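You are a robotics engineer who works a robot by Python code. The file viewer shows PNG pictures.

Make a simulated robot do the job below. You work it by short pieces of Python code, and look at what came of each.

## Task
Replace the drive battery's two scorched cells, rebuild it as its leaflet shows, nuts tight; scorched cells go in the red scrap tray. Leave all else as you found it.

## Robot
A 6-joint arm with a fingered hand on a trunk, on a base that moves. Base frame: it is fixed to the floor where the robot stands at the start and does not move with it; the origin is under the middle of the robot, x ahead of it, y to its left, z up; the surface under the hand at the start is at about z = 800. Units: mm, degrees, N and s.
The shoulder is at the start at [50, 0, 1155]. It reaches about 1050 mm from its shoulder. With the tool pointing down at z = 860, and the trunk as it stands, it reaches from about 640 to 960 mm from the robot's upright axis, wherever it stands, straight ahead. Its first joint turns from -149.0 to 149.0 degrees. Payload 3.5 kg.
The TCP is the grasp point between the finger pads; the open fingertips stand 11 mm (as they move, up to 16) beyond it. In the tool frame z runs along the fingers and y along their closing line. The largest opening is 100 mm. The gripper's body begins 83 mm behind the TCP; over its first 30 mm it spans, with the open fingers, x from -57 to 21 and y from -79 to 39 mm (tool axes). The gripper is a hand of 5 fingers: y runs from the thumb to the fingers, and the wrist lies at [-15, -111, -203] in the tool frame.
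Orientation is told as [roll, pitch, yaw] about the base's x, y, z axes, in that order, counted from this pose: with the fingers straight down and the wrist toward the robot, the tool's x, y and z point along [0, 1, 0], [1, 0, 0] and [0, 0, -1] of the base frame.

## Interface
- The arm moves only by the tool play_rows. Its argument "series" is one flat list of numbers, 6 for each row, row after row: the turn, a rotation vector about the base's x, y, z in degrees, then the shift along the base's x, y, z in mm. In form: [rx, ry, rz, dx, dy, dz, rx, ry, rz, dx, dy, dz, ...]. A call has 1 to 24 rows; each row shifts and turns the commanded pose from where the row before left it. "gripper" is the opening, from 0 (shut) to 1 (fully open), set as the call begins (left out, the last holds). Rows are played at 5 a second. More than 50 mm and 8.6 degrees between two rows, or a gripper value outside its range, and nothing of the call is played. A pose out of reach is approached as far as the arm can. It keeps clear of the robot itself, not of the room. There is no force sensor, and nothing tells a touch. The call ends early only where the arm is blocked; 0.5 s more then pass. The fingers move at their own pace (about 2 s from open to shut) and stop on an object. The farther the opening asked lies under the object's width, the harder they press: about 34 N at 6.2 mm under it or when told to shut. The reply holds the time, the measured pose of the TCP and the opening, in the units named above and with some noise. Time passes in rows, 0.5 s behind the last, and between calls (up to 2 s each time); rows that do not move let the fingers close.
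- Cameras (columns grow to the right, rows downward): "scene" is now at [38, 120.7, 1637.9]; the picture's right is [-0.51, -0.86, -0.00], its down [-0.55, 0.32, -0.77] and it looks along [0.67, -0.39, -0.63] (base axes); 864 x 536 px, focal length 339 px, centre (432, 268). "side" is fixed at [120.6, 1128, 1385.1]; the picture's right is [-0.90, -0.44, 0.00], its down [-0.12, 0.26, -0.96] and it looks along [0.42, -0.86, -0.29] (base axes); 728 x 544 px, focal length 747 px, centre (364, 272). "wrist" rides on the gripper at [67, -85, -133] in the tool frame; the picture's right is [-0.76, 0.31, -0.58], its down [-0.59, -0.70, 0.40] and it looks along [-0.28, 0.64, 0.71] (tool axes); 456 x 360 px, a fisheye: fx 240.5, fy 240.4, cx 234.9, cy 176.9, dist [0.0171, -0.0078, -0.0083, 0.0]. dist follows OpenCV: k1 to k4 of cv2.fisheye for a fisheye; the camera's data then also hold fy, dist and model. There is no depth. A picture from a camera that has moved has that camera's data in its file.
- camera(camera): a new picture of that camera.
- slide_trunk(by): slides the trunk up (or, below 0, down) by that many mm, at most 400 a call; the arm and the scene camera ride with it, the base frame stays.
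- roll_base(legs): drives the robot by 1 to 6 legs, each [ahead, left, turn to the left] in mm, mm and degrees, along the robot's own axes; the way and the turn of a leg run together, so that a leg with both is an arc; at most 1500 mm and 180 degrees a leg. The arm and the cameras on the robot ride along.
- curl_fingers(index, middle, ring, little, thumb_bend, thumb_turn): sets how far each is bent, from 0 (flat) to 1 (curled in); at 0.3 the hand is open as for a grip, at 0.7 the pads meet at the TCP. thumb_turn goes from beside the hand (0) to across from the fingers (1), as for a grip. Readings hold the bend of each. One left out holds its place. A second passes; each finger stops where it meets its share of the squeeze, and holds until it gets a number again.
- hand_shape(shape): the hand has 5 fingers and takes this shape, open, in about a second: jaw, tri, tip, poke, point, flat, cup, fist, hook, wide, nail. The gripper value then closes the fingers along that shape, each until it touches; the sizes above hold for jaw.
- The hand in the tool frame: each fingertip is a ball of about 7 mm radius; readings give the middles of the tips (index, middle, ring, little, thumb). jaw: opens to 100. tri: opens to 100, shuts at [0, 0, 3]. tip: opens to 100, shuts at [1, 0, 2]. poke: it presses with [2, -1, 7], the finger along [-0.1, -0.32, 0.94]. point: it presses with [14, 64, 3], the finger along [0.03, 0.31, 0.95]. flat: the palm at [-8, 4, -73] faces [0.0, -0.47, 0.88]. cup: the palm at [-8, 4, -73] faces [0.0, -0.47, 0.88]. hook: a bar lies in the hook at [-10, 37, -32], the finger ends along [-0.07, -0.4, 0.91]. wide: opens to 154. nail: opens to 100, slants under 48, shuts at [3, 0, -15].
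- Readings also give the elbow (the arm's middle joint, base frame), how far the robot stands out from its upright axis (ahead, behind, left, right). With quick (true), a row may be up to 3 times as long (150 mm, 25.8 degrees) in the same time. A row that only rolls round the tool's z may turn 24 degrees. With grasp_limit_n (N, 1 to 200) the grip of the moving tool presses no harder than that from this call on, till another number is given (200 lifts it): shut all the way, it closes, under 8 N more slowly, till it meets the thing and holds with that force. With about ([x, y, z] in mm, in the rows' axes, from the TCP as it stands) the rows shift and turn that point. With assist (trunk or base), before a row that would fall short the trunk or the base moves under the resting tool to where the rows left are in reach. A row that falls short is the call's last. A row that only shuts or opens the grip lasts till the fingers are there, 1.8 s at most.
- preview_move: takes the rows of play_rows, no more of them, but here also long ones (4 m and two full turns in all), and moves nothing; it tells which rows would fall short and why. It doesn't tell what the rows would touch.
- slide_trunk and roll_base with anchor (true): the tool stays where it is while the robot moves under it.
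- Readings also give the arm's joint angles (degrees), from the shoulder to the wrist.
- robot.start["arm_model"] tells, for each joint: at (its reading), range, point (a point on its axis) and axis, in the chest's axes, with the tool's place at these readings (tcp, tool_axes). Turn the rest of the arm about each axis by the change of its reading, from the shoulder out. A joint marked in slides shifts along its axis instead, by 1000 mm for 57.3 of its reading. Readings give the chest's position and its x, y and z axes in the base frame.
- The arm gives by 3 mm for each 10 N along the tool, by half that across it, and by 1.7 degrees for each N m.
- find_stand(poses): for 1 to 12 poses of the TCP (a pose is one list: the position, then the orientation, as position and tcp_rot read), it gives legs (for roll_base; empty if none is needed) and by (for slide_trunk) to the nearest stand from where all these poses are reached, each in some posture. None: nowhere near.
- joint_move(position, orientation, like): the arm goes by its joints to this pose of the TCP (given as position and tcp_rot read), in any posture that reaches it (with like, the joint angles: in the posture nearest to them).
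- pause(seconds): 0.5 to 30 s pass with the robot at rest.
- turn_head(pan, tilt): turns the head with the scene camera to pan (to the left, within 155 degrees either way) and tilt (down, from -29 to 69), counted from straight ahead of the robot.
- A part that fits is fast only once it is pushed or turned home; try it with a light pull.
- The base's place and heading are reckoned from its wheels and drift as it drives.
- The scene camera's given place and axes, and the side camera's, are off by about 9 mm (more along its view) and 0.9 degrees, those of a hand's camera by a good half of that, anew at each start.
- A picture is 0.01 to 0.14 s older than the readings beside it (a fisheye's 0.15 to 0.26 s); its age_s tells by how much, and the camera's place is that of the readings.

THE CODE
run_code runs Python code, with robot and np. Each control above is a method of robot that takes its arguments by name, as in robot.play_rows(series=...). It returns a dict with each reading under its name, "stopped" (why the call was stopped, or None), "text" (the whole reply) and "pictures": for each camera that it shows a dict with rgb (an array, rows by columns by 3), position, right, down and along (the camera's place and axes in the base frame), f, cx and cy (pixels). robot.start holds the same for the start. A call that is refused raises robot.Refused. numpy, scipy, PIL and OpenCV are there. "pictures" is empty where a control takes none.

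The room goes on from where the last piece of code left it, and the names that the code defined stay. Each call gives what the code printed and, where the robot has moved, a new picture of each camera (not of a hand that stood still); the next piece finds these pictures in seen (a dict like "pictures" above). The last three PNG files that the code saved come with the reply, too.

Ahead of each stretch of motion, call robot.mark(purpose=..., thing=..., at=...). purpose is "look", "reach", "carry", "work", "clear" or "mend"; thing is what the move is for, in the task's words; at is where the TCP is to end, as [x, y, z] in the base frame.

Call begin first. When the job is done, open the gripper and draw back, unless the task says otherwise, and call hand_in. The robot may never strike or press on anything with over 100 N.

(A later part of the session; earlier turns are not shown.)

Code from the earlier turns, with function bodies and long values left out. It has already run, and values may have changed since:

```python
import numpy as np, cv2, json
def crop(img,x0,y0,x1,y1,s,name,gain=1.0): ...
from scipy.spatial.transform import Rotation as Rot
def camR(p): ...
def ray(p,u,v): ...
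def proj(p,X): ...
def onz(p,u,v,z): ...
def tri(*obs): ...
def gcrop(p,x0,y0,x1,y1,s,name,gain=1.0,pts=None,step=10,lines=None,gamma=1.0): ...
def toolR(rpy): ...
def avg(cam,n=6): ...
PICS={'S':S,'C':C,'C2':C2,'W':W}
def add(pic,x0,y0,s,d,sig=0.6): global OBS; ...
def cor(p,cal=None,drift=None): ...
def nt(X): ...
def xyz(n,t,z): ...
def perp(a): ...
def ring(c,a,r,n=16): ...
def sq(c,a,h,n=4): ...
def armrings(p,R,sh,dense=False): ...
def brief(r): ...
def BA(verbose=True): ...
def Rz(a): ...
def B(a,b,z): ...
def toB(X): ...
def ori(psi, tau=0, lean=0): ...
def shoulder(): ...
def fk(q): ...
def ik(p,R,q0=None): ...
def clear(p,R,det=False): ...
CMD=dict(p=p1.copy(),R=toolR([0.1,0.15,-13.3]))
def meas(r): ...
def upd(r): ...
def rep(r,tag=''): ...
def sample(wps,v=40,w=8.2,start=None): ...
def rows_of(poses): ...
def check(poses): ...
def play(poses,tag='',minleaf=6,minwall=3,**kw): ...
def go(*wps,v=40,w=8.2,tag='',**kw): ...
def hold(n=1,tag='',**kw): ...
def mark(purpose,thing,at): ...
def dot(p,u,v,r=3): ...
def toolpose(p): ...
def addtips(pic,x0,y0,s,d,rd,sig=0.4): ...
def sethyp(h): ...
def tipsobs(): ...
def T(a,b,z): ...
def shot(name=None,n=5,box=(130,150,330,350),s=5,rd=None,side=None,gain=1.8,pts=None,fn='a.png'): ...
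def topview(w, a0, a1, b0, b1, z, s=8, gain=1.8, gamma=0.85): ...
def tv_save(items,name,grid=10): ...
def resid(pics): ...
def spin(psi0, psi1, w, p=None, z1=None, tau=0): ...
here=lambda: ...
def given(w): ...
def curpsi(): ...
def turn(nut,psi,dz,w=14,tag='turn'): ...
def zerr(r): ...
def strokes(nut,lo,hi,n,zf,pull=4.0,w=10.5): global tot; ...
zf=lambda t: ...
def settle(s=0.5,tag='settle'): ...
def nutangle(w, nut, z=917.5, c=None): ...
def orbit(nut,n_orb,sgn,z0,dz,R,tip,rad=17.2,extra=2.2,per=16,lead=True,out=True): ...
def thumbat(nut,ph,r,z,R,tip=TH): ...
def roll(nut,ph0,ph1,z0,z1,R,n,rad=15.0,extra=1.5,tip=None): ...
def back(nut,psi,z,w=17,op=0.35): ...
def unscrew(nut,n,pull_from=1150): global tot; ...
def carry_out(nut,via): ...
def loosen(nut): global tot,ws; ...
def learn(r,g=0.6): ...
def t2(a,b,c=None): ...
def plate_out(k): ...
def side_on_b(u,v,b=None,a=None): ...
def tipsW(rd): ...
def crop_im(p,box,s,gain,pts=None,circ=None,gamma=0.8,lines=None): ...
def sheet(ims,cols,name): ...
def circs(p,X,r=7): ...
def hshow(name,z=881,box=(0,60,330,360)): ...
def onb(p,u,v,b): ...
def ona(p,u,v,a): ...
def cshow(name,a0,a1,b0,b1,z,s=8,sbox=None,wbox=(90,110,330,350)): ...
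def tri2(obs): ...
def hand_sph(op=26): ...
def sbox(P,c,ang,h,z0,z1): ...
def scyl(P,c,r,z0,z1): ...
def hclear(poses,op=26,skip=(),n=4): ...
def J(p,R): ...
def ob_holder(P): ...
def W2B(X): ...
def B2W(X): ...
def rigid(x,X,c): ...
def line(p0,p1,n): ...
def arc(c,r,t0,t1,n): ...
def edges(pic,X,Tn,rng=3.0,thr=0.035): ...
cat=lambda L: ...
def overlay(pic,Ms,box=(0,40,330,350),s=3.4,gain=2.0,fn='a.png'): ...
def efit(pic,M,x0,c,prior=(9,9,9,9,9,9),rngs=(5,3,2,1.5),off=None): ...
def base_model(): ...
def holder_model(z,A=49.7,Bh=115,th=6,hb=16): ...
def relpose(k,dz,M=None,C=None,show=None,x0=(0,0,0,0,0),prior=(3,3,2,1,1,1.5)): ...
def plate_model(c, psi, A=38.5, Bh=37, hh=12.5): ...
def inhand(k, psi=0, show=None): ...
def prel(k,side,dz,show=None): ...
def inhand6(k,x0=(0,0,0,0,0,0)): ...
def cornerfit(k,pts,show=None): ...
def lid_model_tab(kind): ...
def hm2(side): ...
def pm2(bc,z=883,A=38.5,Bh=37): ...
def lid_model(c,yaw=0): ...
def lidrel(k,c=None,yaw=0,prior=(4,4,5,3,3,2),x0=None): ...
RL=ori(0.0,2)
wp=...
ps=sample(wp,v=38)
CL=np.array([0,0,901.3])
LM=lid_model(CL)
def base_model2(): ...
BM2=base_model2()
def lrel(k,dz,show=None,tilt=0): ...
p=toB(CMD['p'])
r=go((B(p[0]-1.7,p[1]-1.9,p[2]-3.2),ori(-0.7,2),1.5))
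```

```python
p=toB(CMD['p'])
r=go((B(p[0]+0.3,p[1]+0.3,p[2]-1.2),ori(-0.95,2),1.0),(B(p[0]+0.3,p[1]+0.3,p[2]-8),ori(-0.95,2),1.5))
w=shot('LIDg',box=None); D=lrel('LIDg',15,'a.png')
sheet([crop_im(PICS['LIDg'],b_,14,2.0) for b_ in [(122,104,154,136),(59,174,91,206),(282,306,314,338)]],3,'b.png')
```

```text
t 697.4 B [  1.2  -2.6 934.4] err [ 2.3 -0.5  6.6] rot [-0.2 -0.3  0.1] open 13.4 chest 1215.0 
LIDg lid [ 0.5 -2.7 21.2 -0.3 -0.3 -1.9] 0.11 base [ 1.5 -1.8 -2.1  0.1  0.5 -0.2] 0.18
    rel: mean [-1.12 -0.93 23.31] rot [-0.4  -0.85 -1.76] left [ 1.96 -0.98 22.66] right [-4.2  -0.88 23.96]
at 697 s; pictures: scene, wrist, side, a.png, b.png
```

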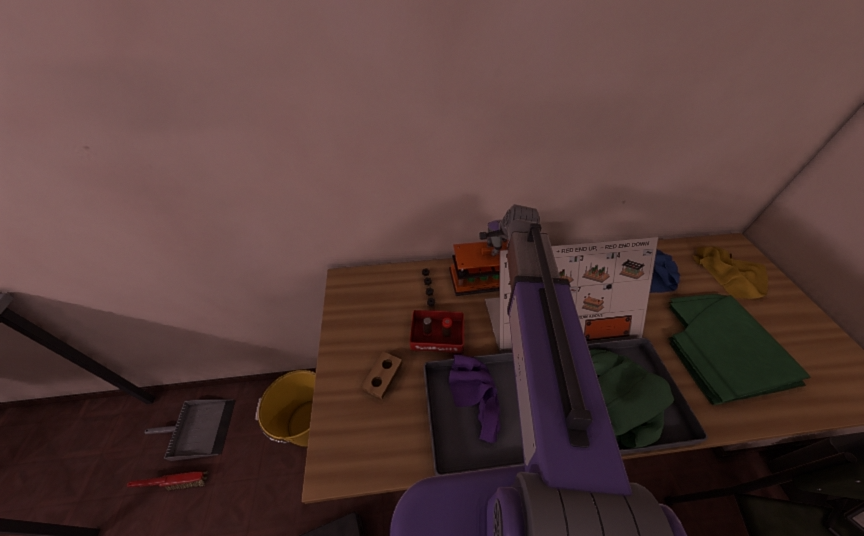

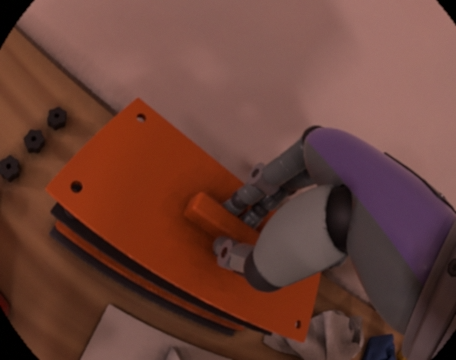

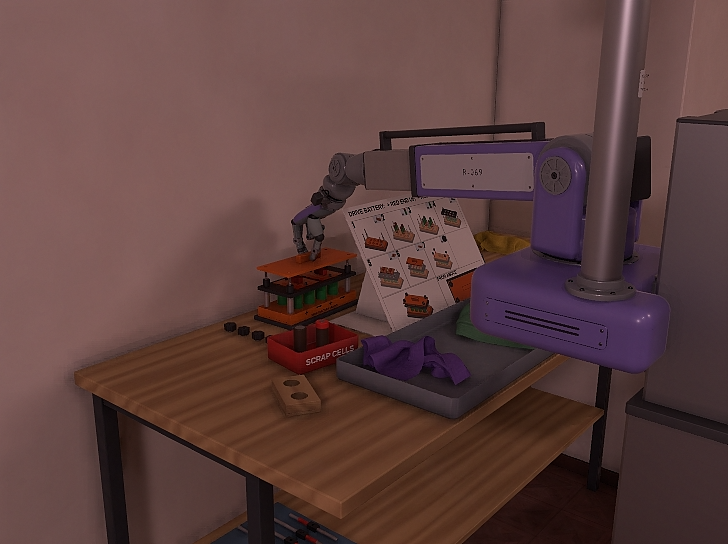

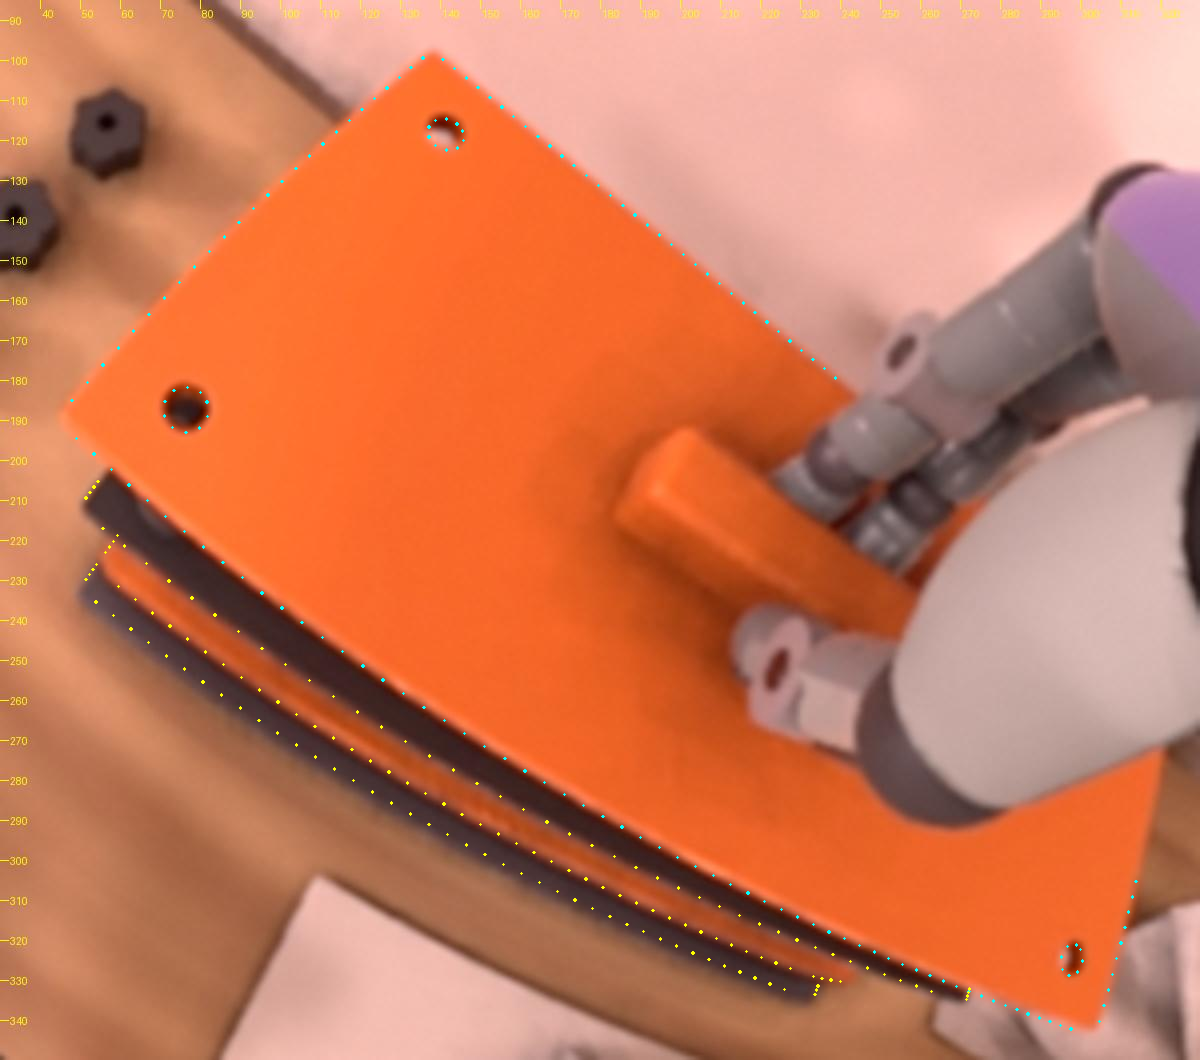

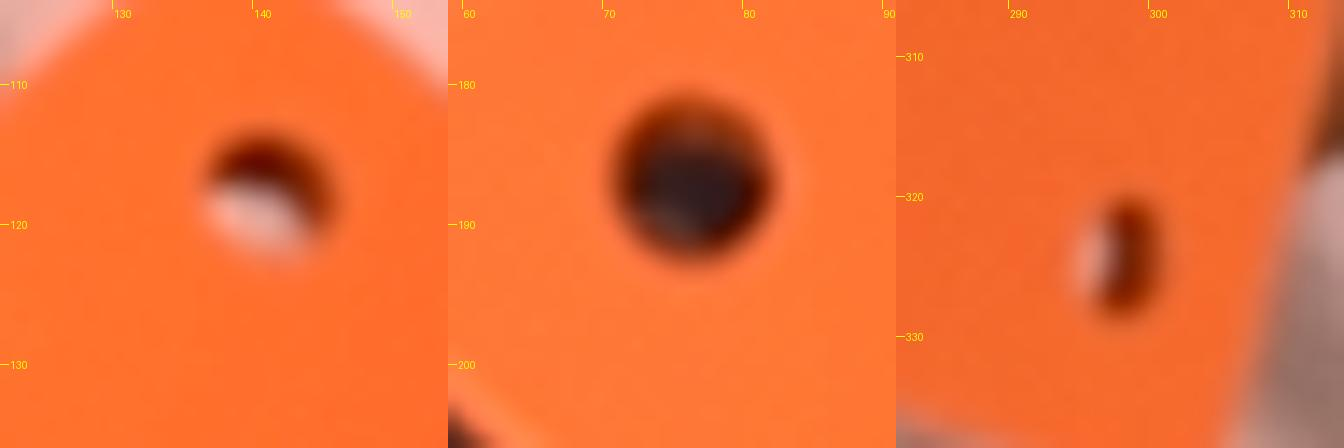

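```python
mark('mend','lid',B(0,0,914.8))
p=toB(CMD['p'])
r=go((B(p[0],p[1],p[2]+4),ori(-0.95,2),2))
w=shot('LIDh',box=None); D=lrel('LIDh',22,'a.png'); print(r['fingertips'])
sd=avg('side',8); PICS['SDLIDh']=sd; sheet([crop_im(sd,(250,235,365,300),10,2.0)],1,'b.png')
```

```text
t 698.1 B [  1.3  -2.6 934.6] err [ 2.4 -0.5  2.8] rot [-0.1 -0.2  0.1] open 13.0 chest 1214.3 
LIDh lid [ 0.6 -2.6 21.5 -0.2 -0.1 -2. ] 0.09 base [ 1.4 -1.6 -1.9  0.1  0.6 -0.2] 0.2
    rel: mean [-1.06 -1.   23.37] rot [-0.24 -0.7  -1.7 ] left [ 1.91 -1.04 22.99] right [-4.04 -0.95 23.75]
[[9.3, 11.6, 3.1], [-8.0, 12.1, 2.9], [-22.4, -19.3, -54.7], [-31.5, -16.6, -62.1], [-0.6, -13.0, 4.2]]
at 698 s; pictures: scene, wrist, side, a.png, b.png
```

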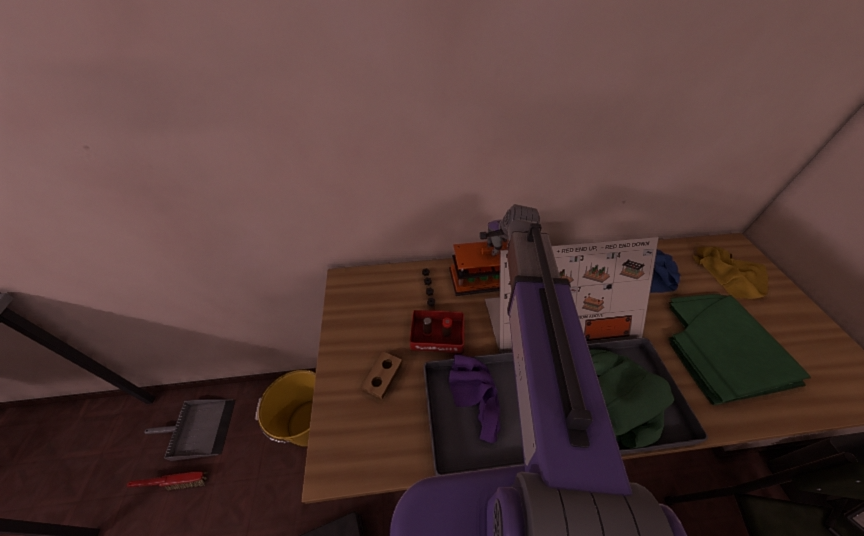

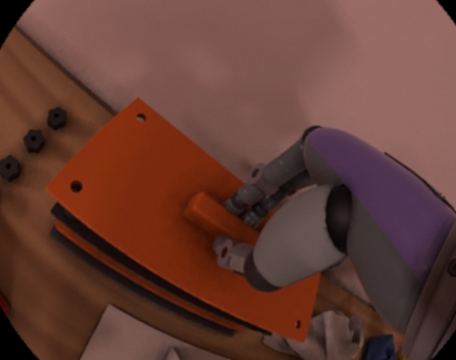

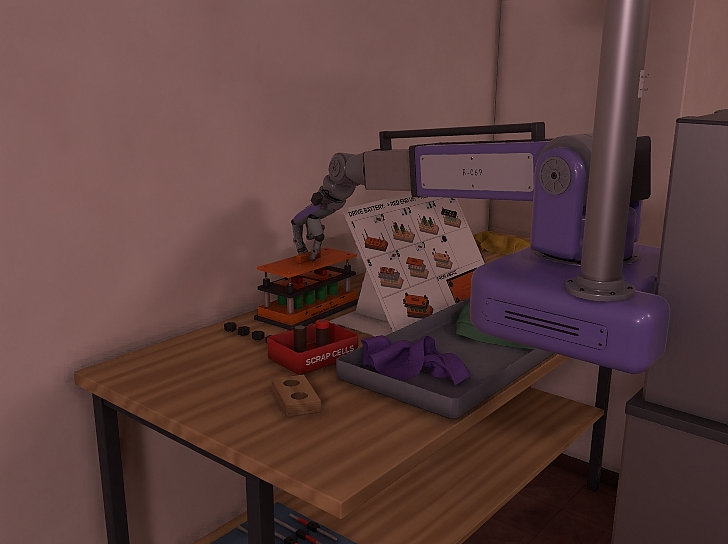

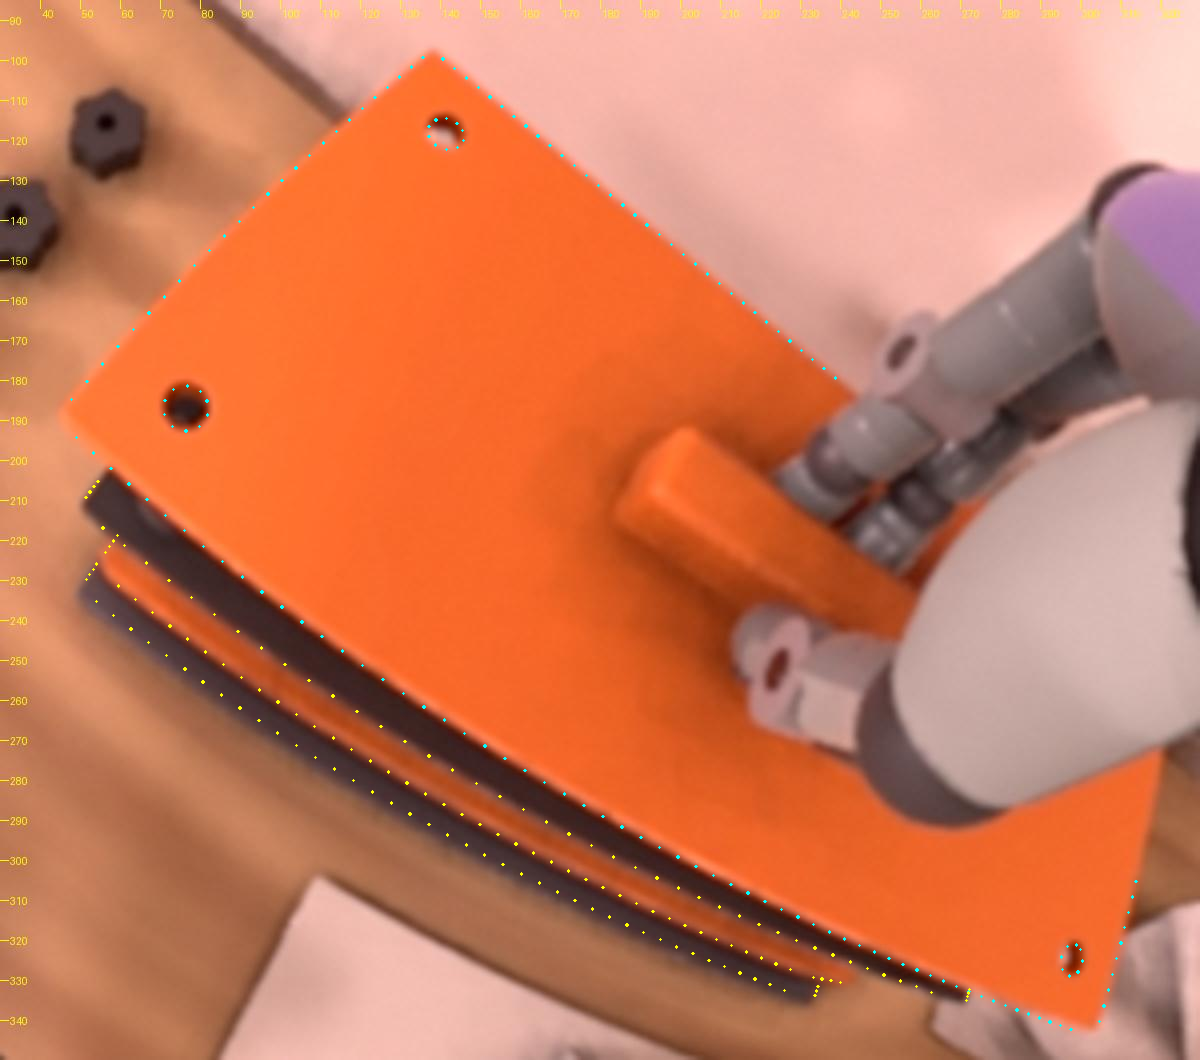

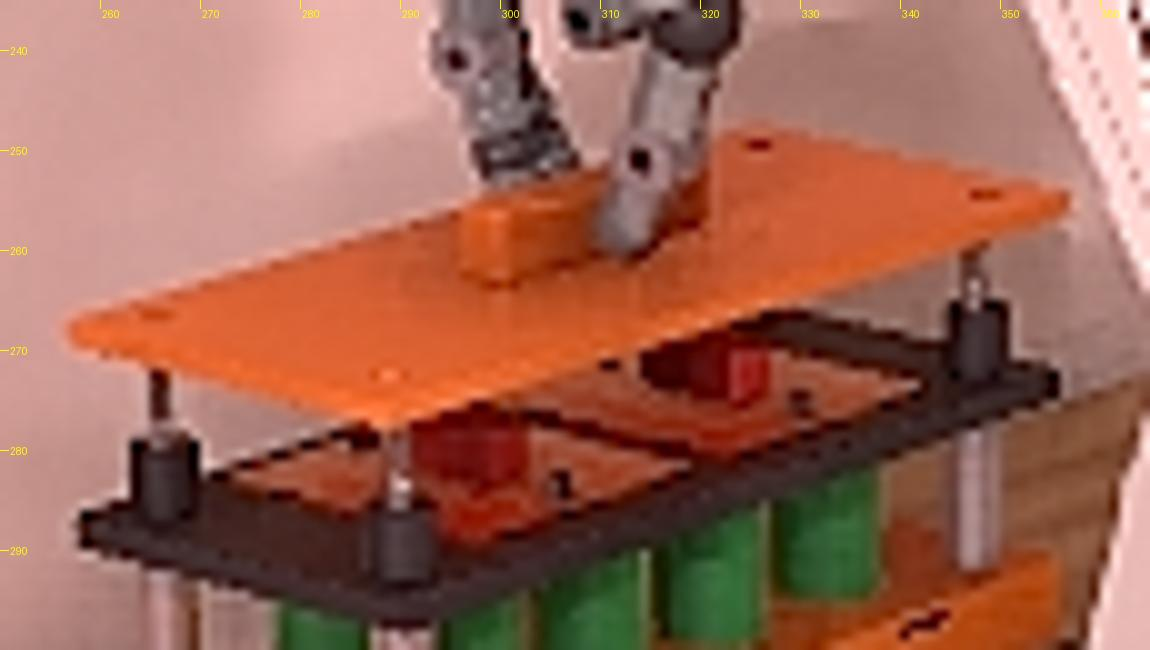

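```python
p=toB(CMD['p'])
r=go((B(p[0]+0.2,p[1]+0.5,p[2]+0.3),ori(0.35,2),0.25))
w=shot('LIDi',box=None); D=lrel('LIDi',21,'a.png'); print(r['fingertips'])
sd=avg('side',8); PICS['SDLIDi']=sd; sheet([crop_im(sd,(250,235,365,300),10,2.0)],1,'b.png')
```

```text
t 699.2 B [  1.3  -2.5 934.6] err [ 2.2 -0.9  2.5] rot [-0.3 -0.2 -0. ] open 13.0 chest 1214.4 
LIDi lid [ 0.5 -2.7 21.3 -0.5 -0.1 -1.5] 0.11 base [ 1.3 -2.1 -1.7 -0.   0.6  0.2] 0.17
    rel: mean [-1.04 -0.65 22.98] rot [-0.45 -0.7  -1.74] left [ 2.01 -0.7  22.24] right [-4.08 -0.6  23.73]
[[9.3, 13.0, 3.4], [-8.0, 12.1, 2.9], [-22.4, -19.3, -54.7], [-31.5, -16.6, -62.1], [-0.6, -13.0, 4.2]]
at 699 s; pictures: scene, wrist, side, a.png, b.png
```

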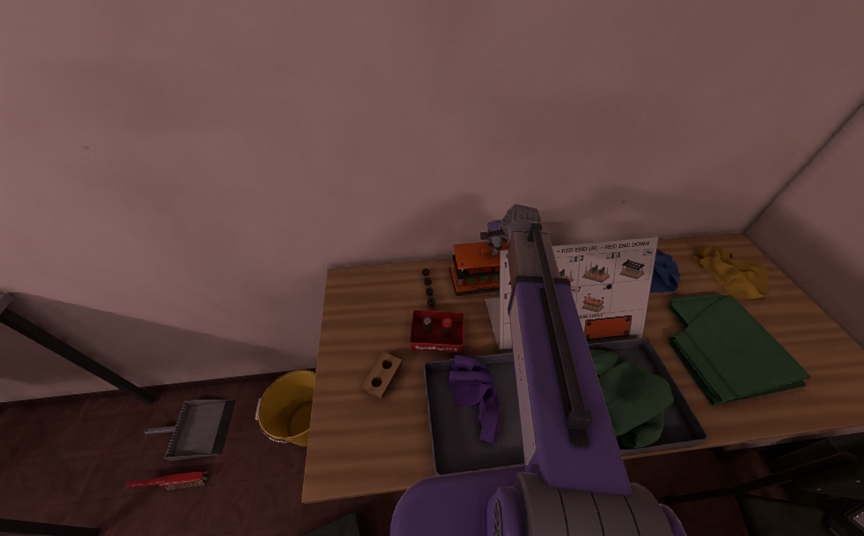

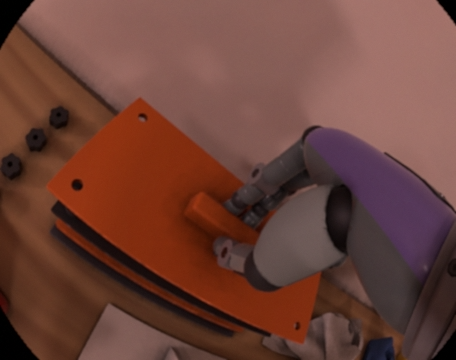

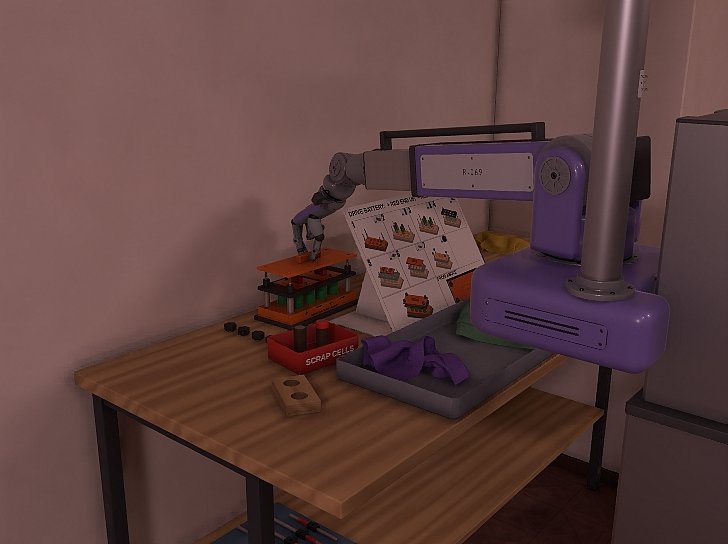

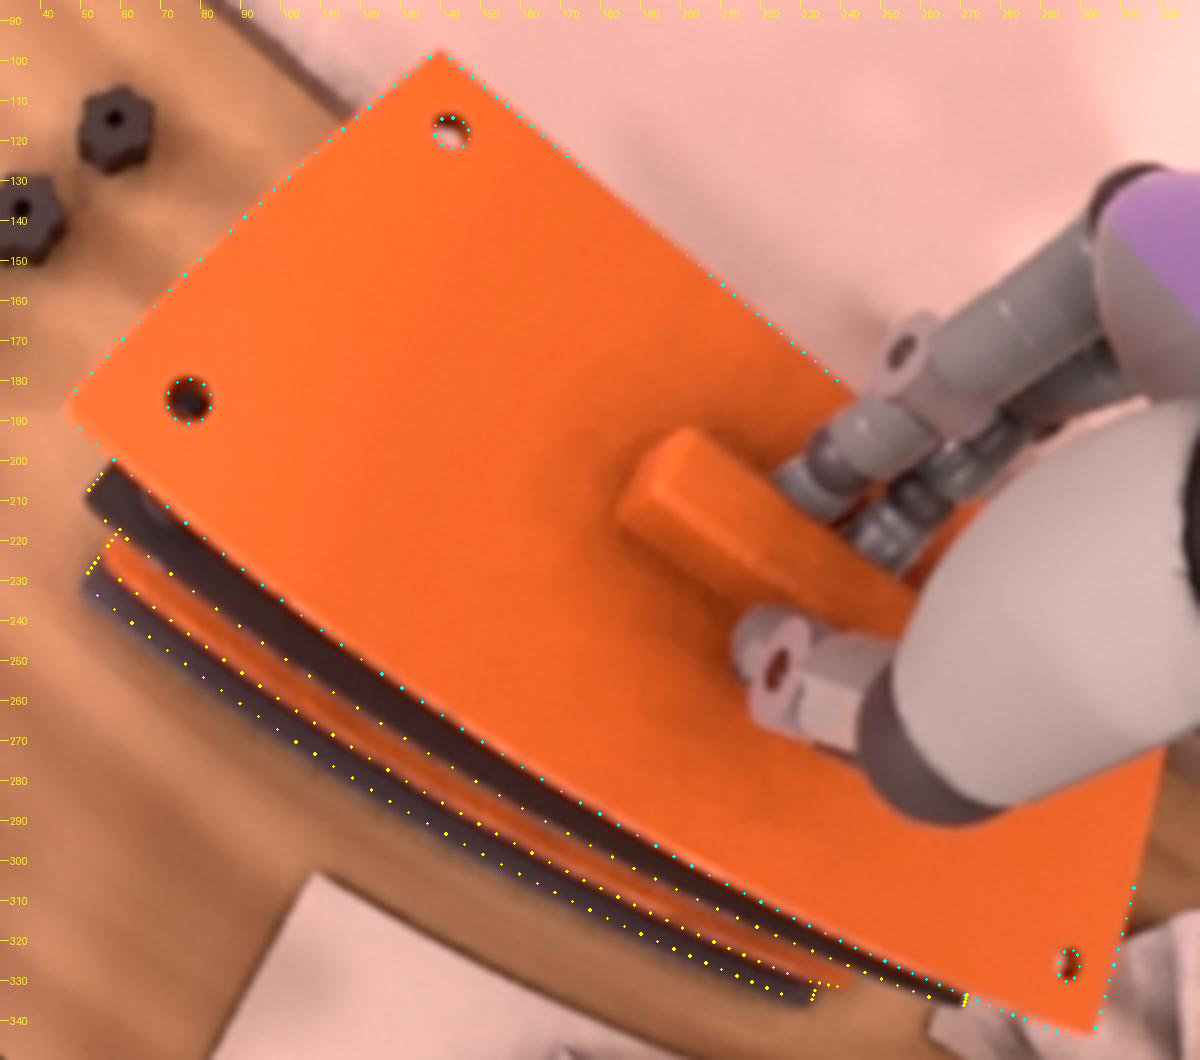

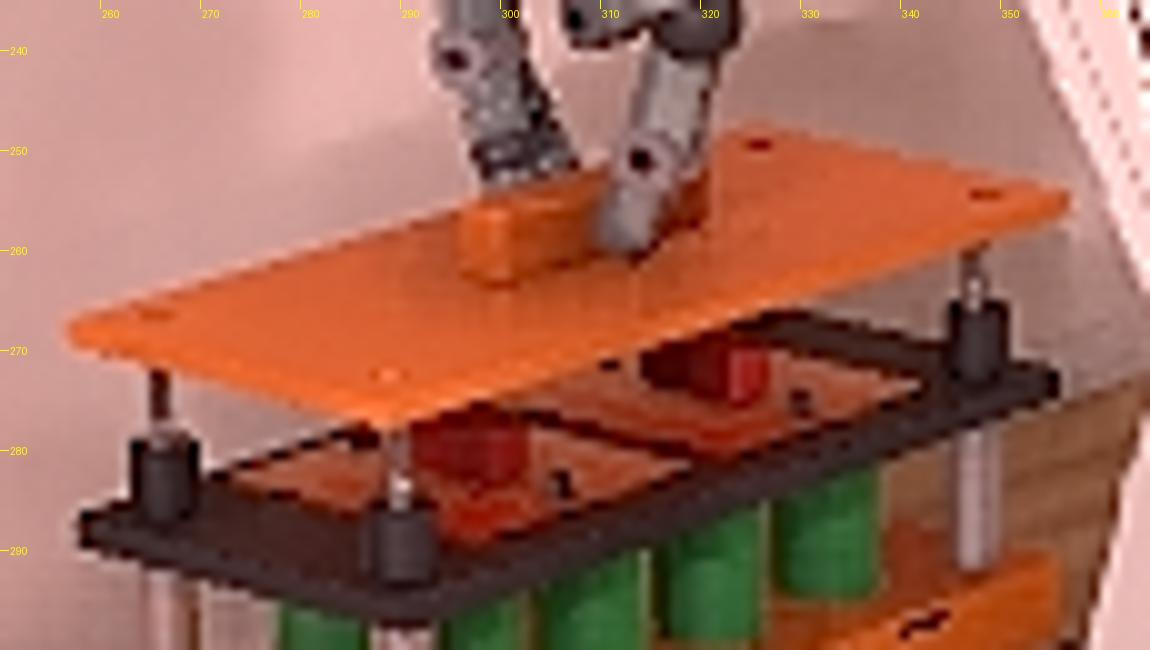

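```python
p=toB(CMD['p'])
r=go((B(p[0],p[1],p[2]+4.5),ori(0.35,2),2))
w=shot('LIDj',box=None); D=lrel('LIDj',23,'a.png'); print(r['fingertips'])
```

```text
t 700.2 B [ -0.   -3.4 938.8] err [ 0.9 -1.8  2.2] rot [-0.1 -0.2  0.1] open 12.4 chest 1214.4 
LIDj lid [-0.9 -3.8 25.1 -0.4 -0.7 -0.5] 0.1 base [ 0.6 -2.4  0.3  0.   0.6 -0.2] 0.18
    rel: mean [-1.68 -1.39 24.77] rot [-0.43 -1.27 -0.33] left [-1.1  -1.4  24.03] right [-2.27 -1.39 25.52]
[[9.4, 12.3, 3.1], [-8.0, 12.1, 2.9], [-22.4, -19.3, -54.7], [-31.5, -16.6, -62.1], [-0.6, -13.8, 3.1]]
at 700 s; pictures: scene, wrist, side, a.png
```

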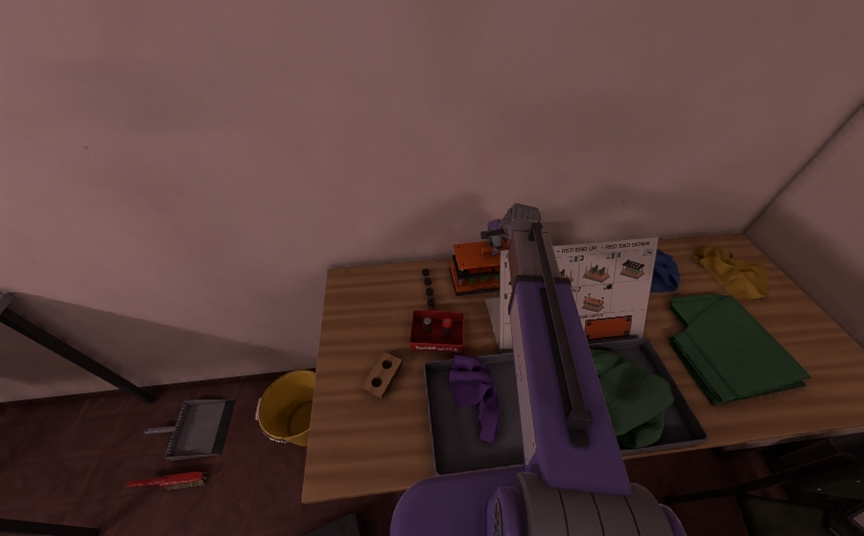

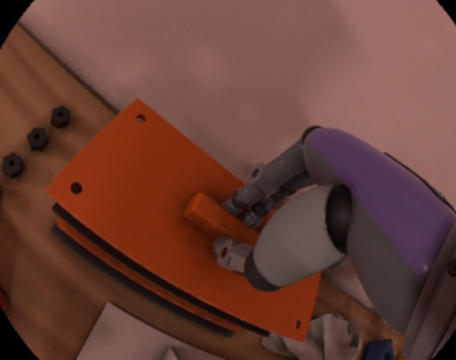

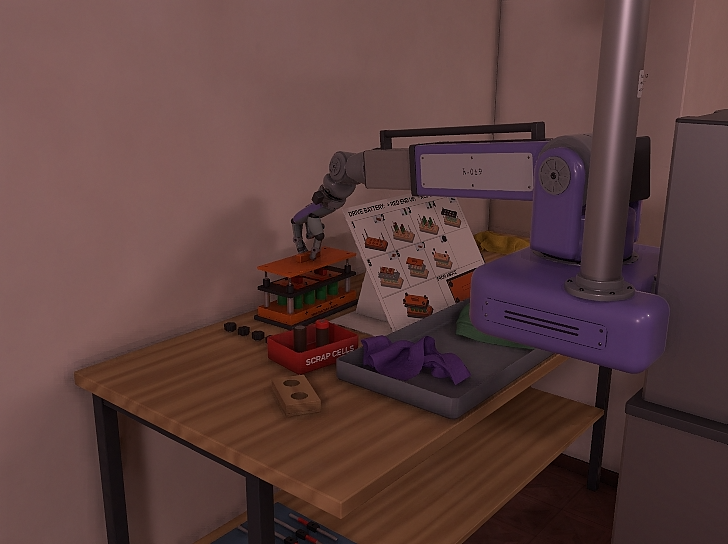

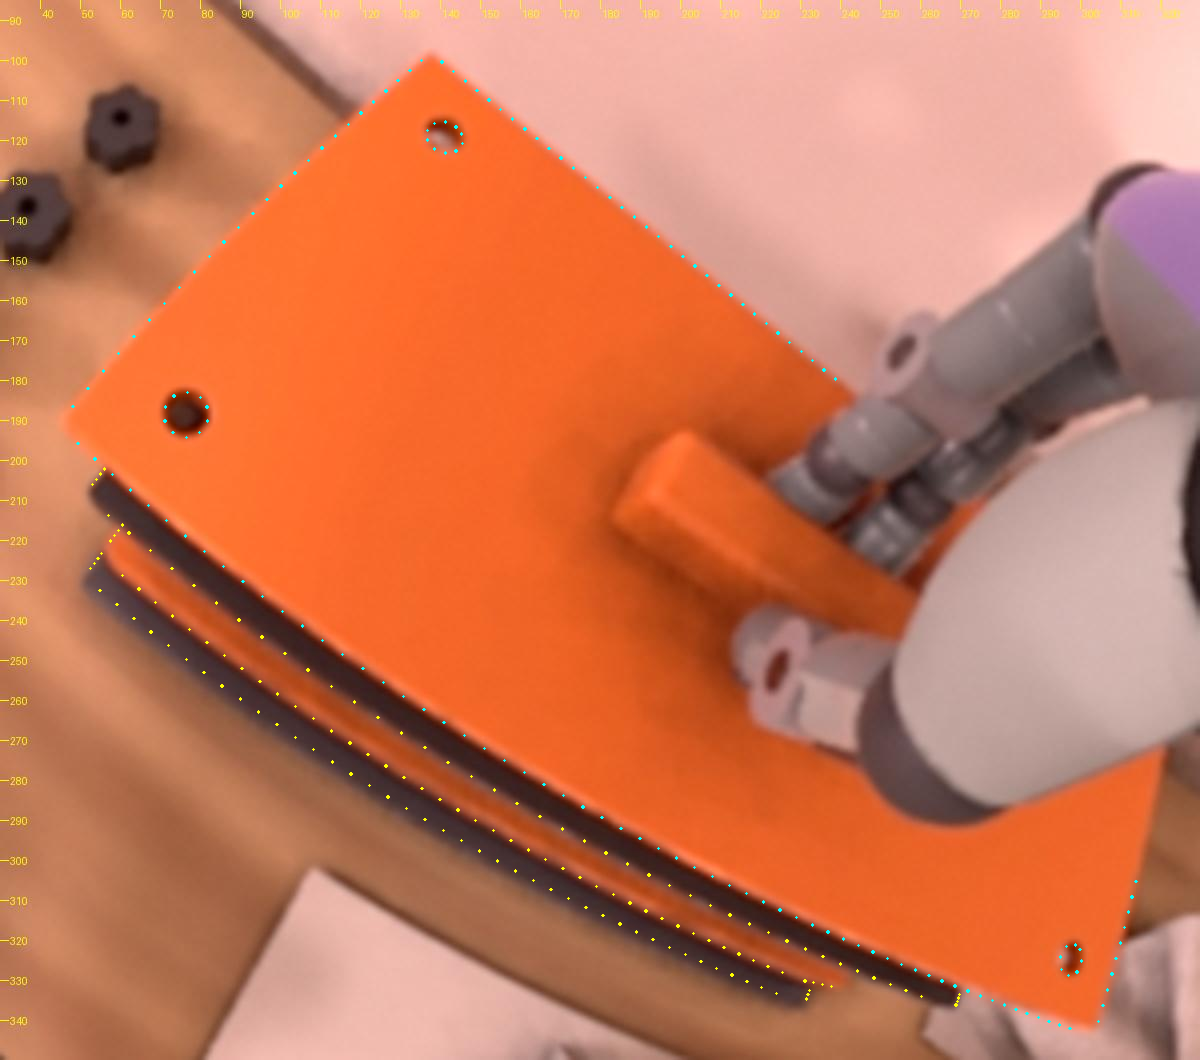

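```python
w=shot('LIDj',n=24,box=None)
def holeview(k,dz,gain=5,tilt=0):
    xb,rb=efit(PICS[k],BM2,[0]*6,CL,prior=(2,2,2,.25,.25,.4),rngs=(3,2,1.5,1.5))
    xl,rl=efit(PICS[k],LM,[0,0,dz,tilt,0,0],CL,prior=(4,4,5,3,3,2),rngs=(6,4,2,1.5))
    top=rigid(xl,arc((-36,100,901.3),3.6,0,345,24)[0],CL); bot=rigid(xl,arc((-36,100,896.3),3.6,0,345,24)[0],CL)
    tip=rigid(xb,arc((-36.3,99.7,916.5),1.5,0,330,12)[0],CL); body=rigid(xb,arc((-36.3,99.7,912),3,0,345,24)[0],CL)
    c=proj(cor(PICS[k]),B2W(top)).mean(0).round().astype(int)
    box=(c[0]-12,c[1]-12,c[0]+12,c[1]+12)
    return overlay(PICS[k],[(top,(0,255,255)),(bot,(0,120,255)),(tip,(255,255,0)),(body,(0,255,0))],box=box,s=19,gain=gain,fn=None)
sheet([holeview('LID2',10,2.5),holeview('LIDe',27),holeview('LIDf',23),holeview('LIDg',21),holeview('LIDi',21),holeview('LIDj',24)],3,'a.png')
```

```text
at 700 s; pictures: a.png
```

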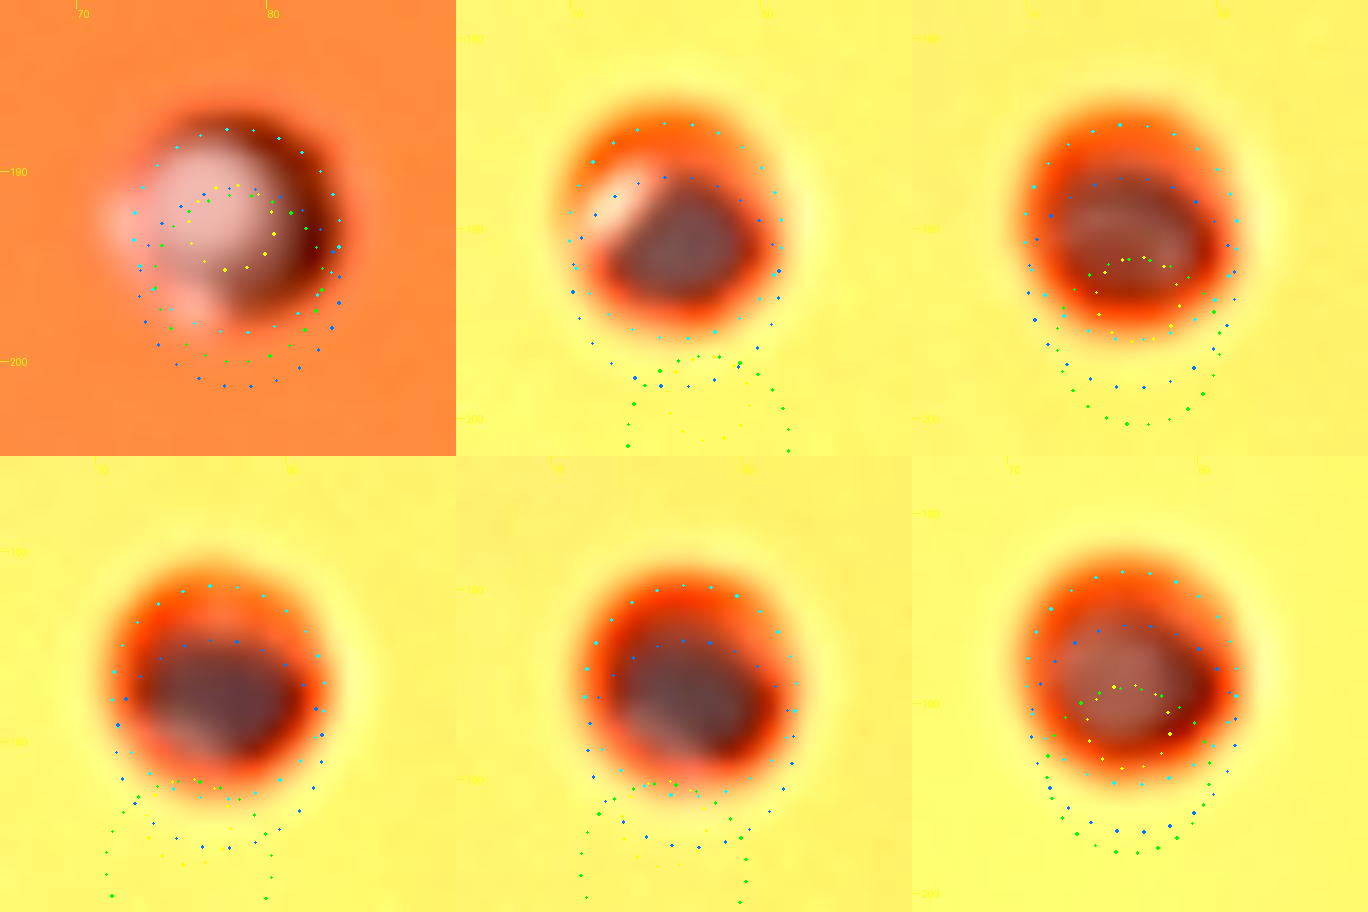

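```python
p=toB(CMD['p'])
r=go((B(p[0]+0.6,p[1]+1.3,p[2]),ori(0.35,2),1))
w=shot('LIDk',n=8,box=None); D=lrel('LIDk',23)
sheet([holeview('LIDj',24),holeview('LIDk',24)],2,'a.png')
```

```text
t 701.4 B [ -0.4  -0.1 937.7] err [-0.1  0.2  1.1] rot [-0.1 -0.2  0.1] open 12.4 chest 1214.4 
LIDk lid [-1.3 -0.5 24.  -0.4 -0.6 -0.5] 0.11 base [-0.7 -0.6 -1.6  0.1  0.6 -0.3] 0.21
    rel: mean [-0.69  0.11 25.56] rot [-0.45 -1.19 -0.27] left [-0.21  0.11 24.79] right [-1.18  0.12 26.33]
at 701 s; pictures: scene, wrist, side, a.png
```

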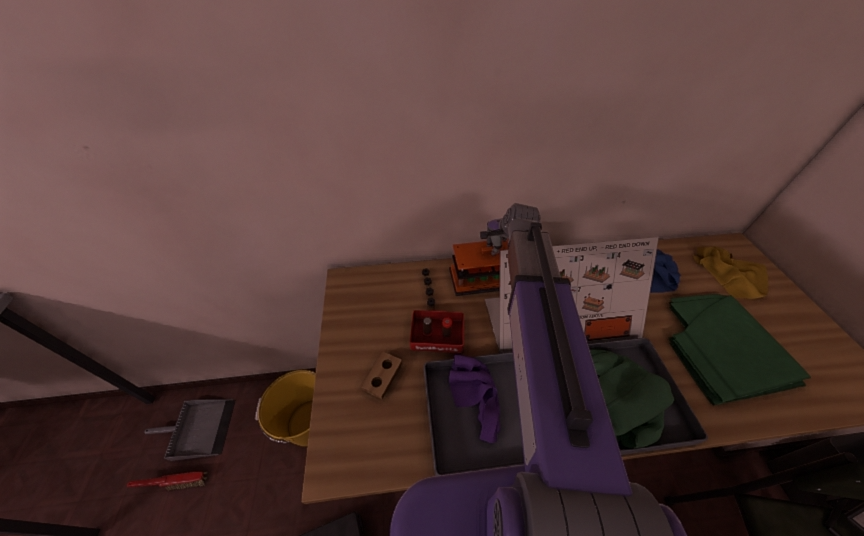

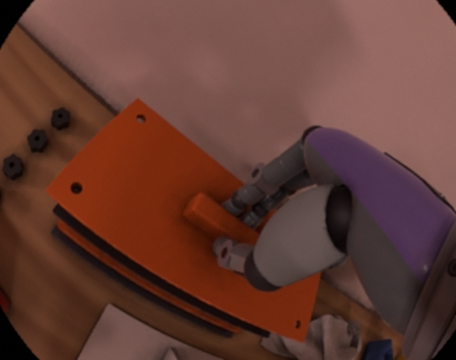

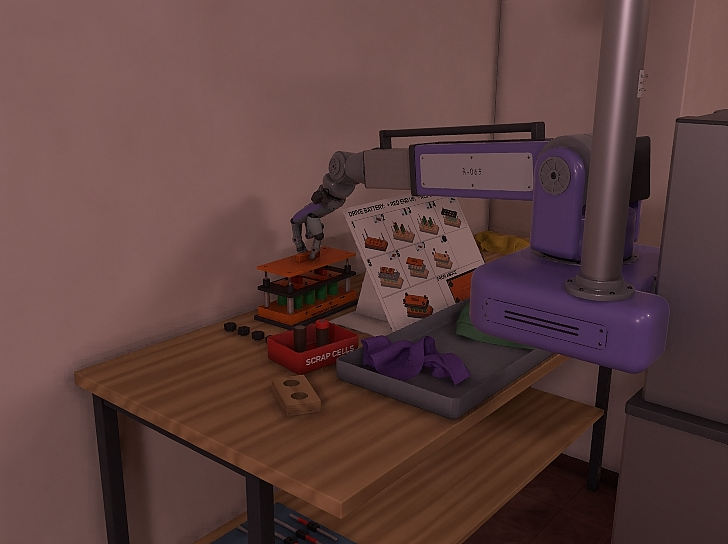

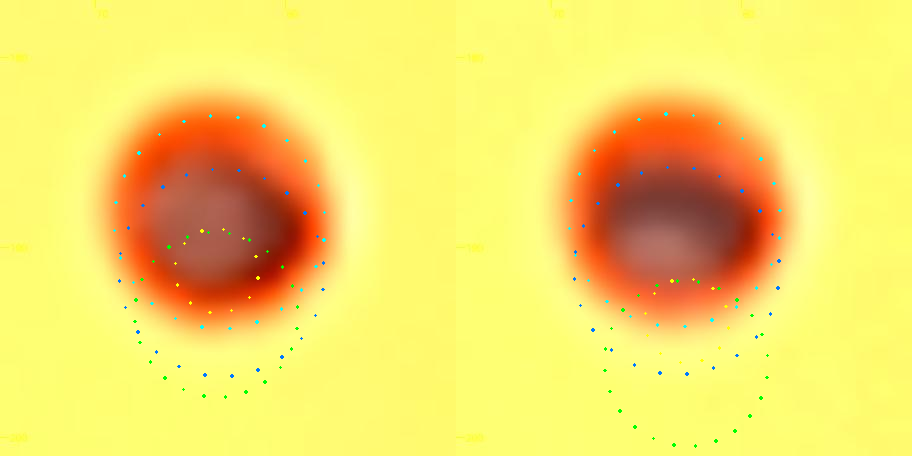

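```python
p=toB(CMD['p'])
r=go((B(p[0]-0.2,p[1]-0.1,p[2]-4.5),ori(0.35,2),1.2))
w=shot('LIDl',n=8,box=None); D=lrel('LIDl',20,'b.png')
sheet([holeview('LIDk',24),holeview('LIDl',20,3)],2,'a.png')
```

```text
t 702.8 B [ -1.2  -0.9 933.5] err [-0.7 -0.5  1.4] rot [-0.1 -0.2  0.1] open 12.3 chest 1214.4 
LIDl lid [-2.3 -1.5 19.8 -0.7 -0.2  0.3] 0.09 base [-1.1 -1.7 -1.9  0.   0.6 -0.2] 0.2
    rel: mean [-1.34  0.17 21.64] rot [-0.72 -0.81  0.51] left [-2.22  0.16 20.37] right [-0.46  0.18 22.91]
at 703 s; pictures: scene, wrist, side, b.png, a.png
```

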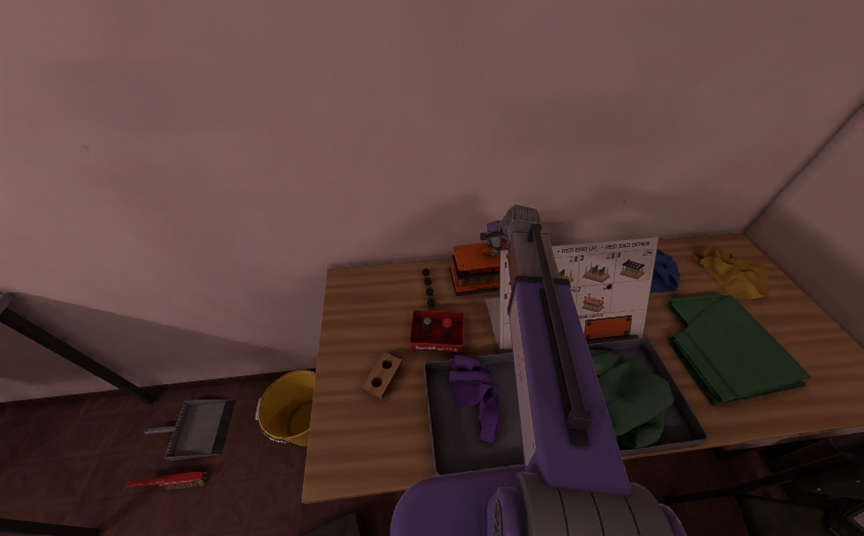

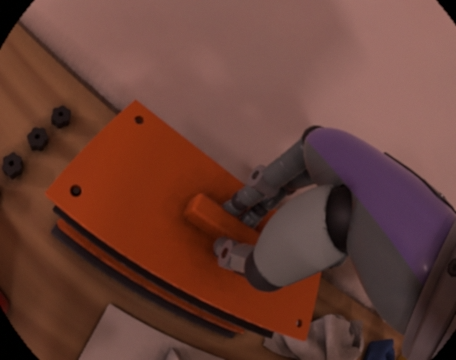

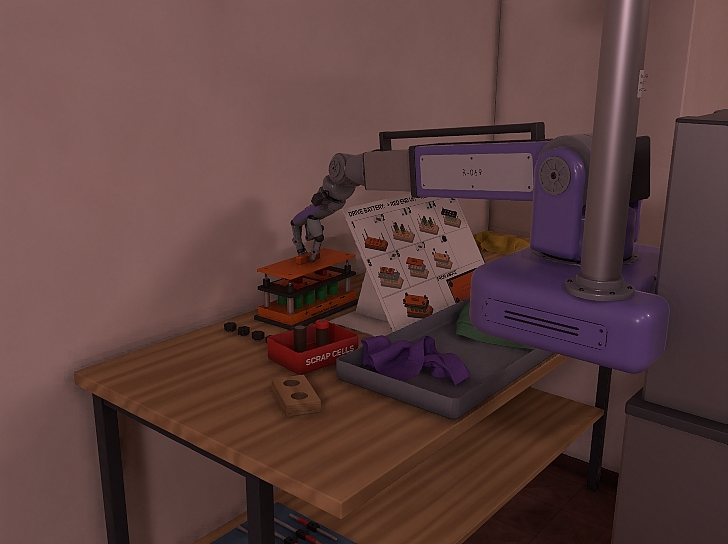

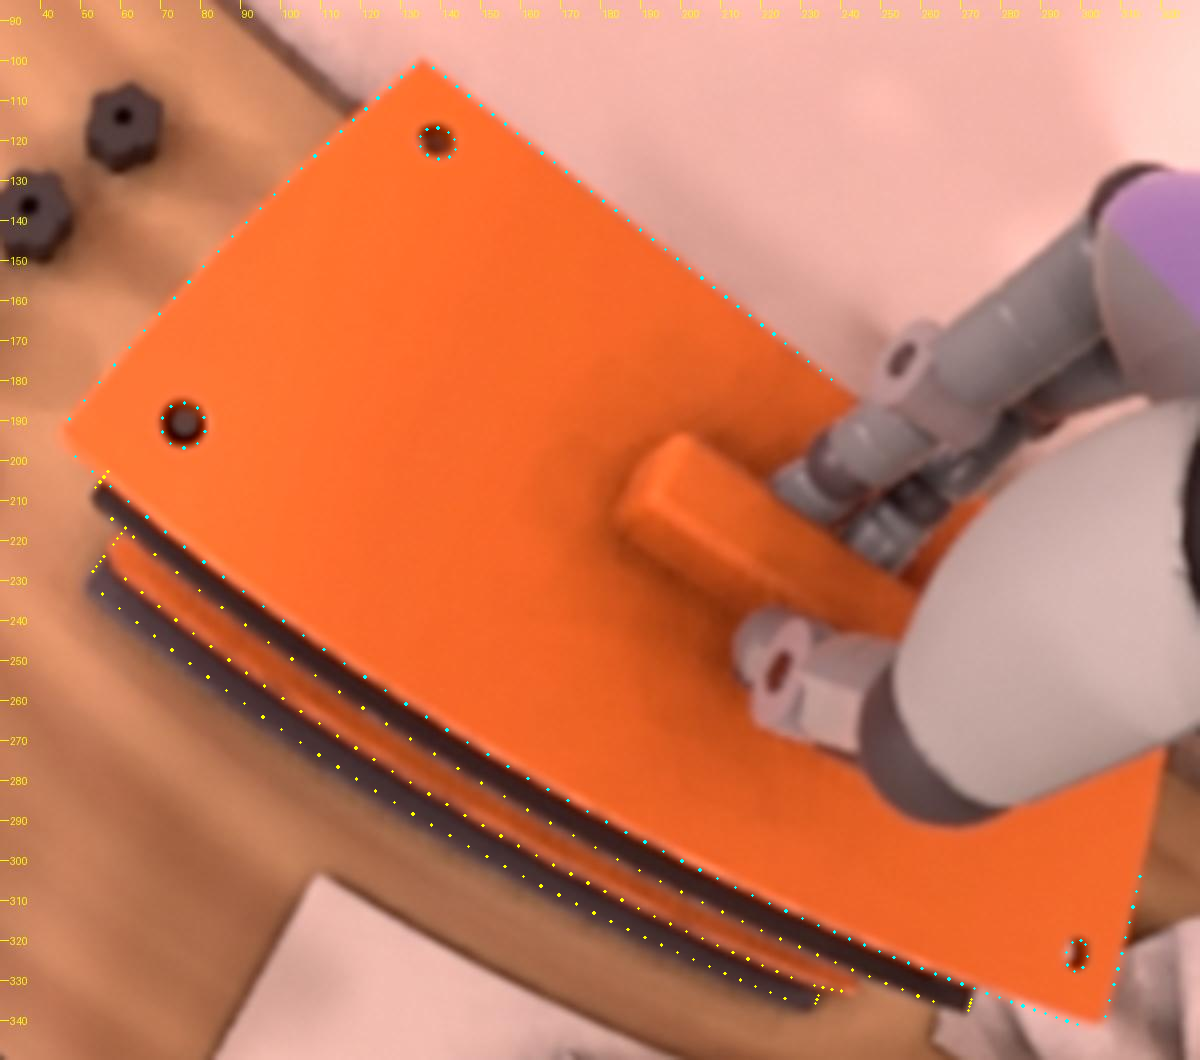

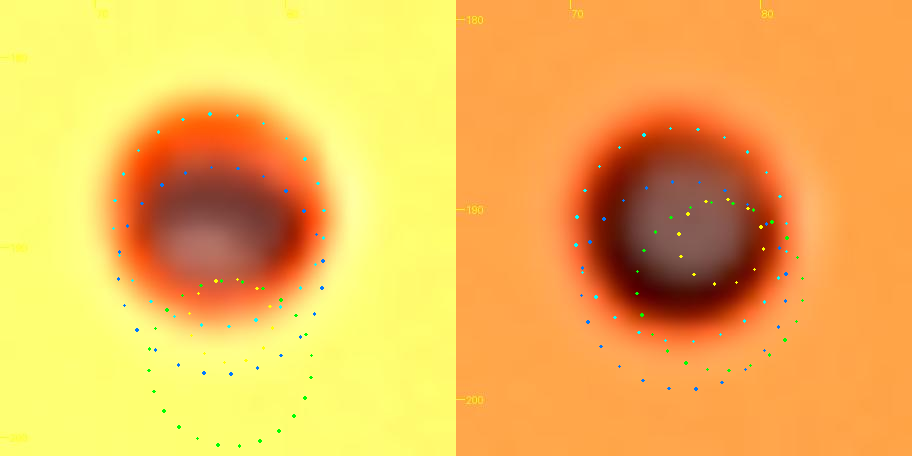

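```python
mark('carry','lid',B(0,0,914))
p=toB(CMD['p'])
r=go((B(p[0]+0.3,p[1]-0.1,p[2]-0.6),ori(-0.4,2,-0.4),0.5),(B(p[0]+0.3,p[1]-0.1,p[2]-3.5),ori(-0.4,2,-0.4),1.2))
w=shot('LIDm',n=8,box=None); D=lrel('LIDm',17,'b.png')
sheet([holeview('LIDl',20,3),holeview('LIDm',17,2.5)],2,'a.png')
```

```text
t 703.9 B [  0.4   0.1 929.6] err [0.6 0.6 1. ] rot [-0.1 -0.3  0. ] open 12.3 chest 1214.4 
LIDm lid [-0.6 -0.4 15.8 -0.4 -0.4  0. ] 0.1 base [-0.  -0.4 -2.7  0.   0.5 -0.2] 0.18
    rel: mean [-0.66 -0.04 18.48] rot [-0.4  -0.94  0.21] left [-1.01 -0.05 17.78] right [-0.31 -0.04 19.18]
at 704 s; pictures: scene, wrist, side, b.png, a.png
```

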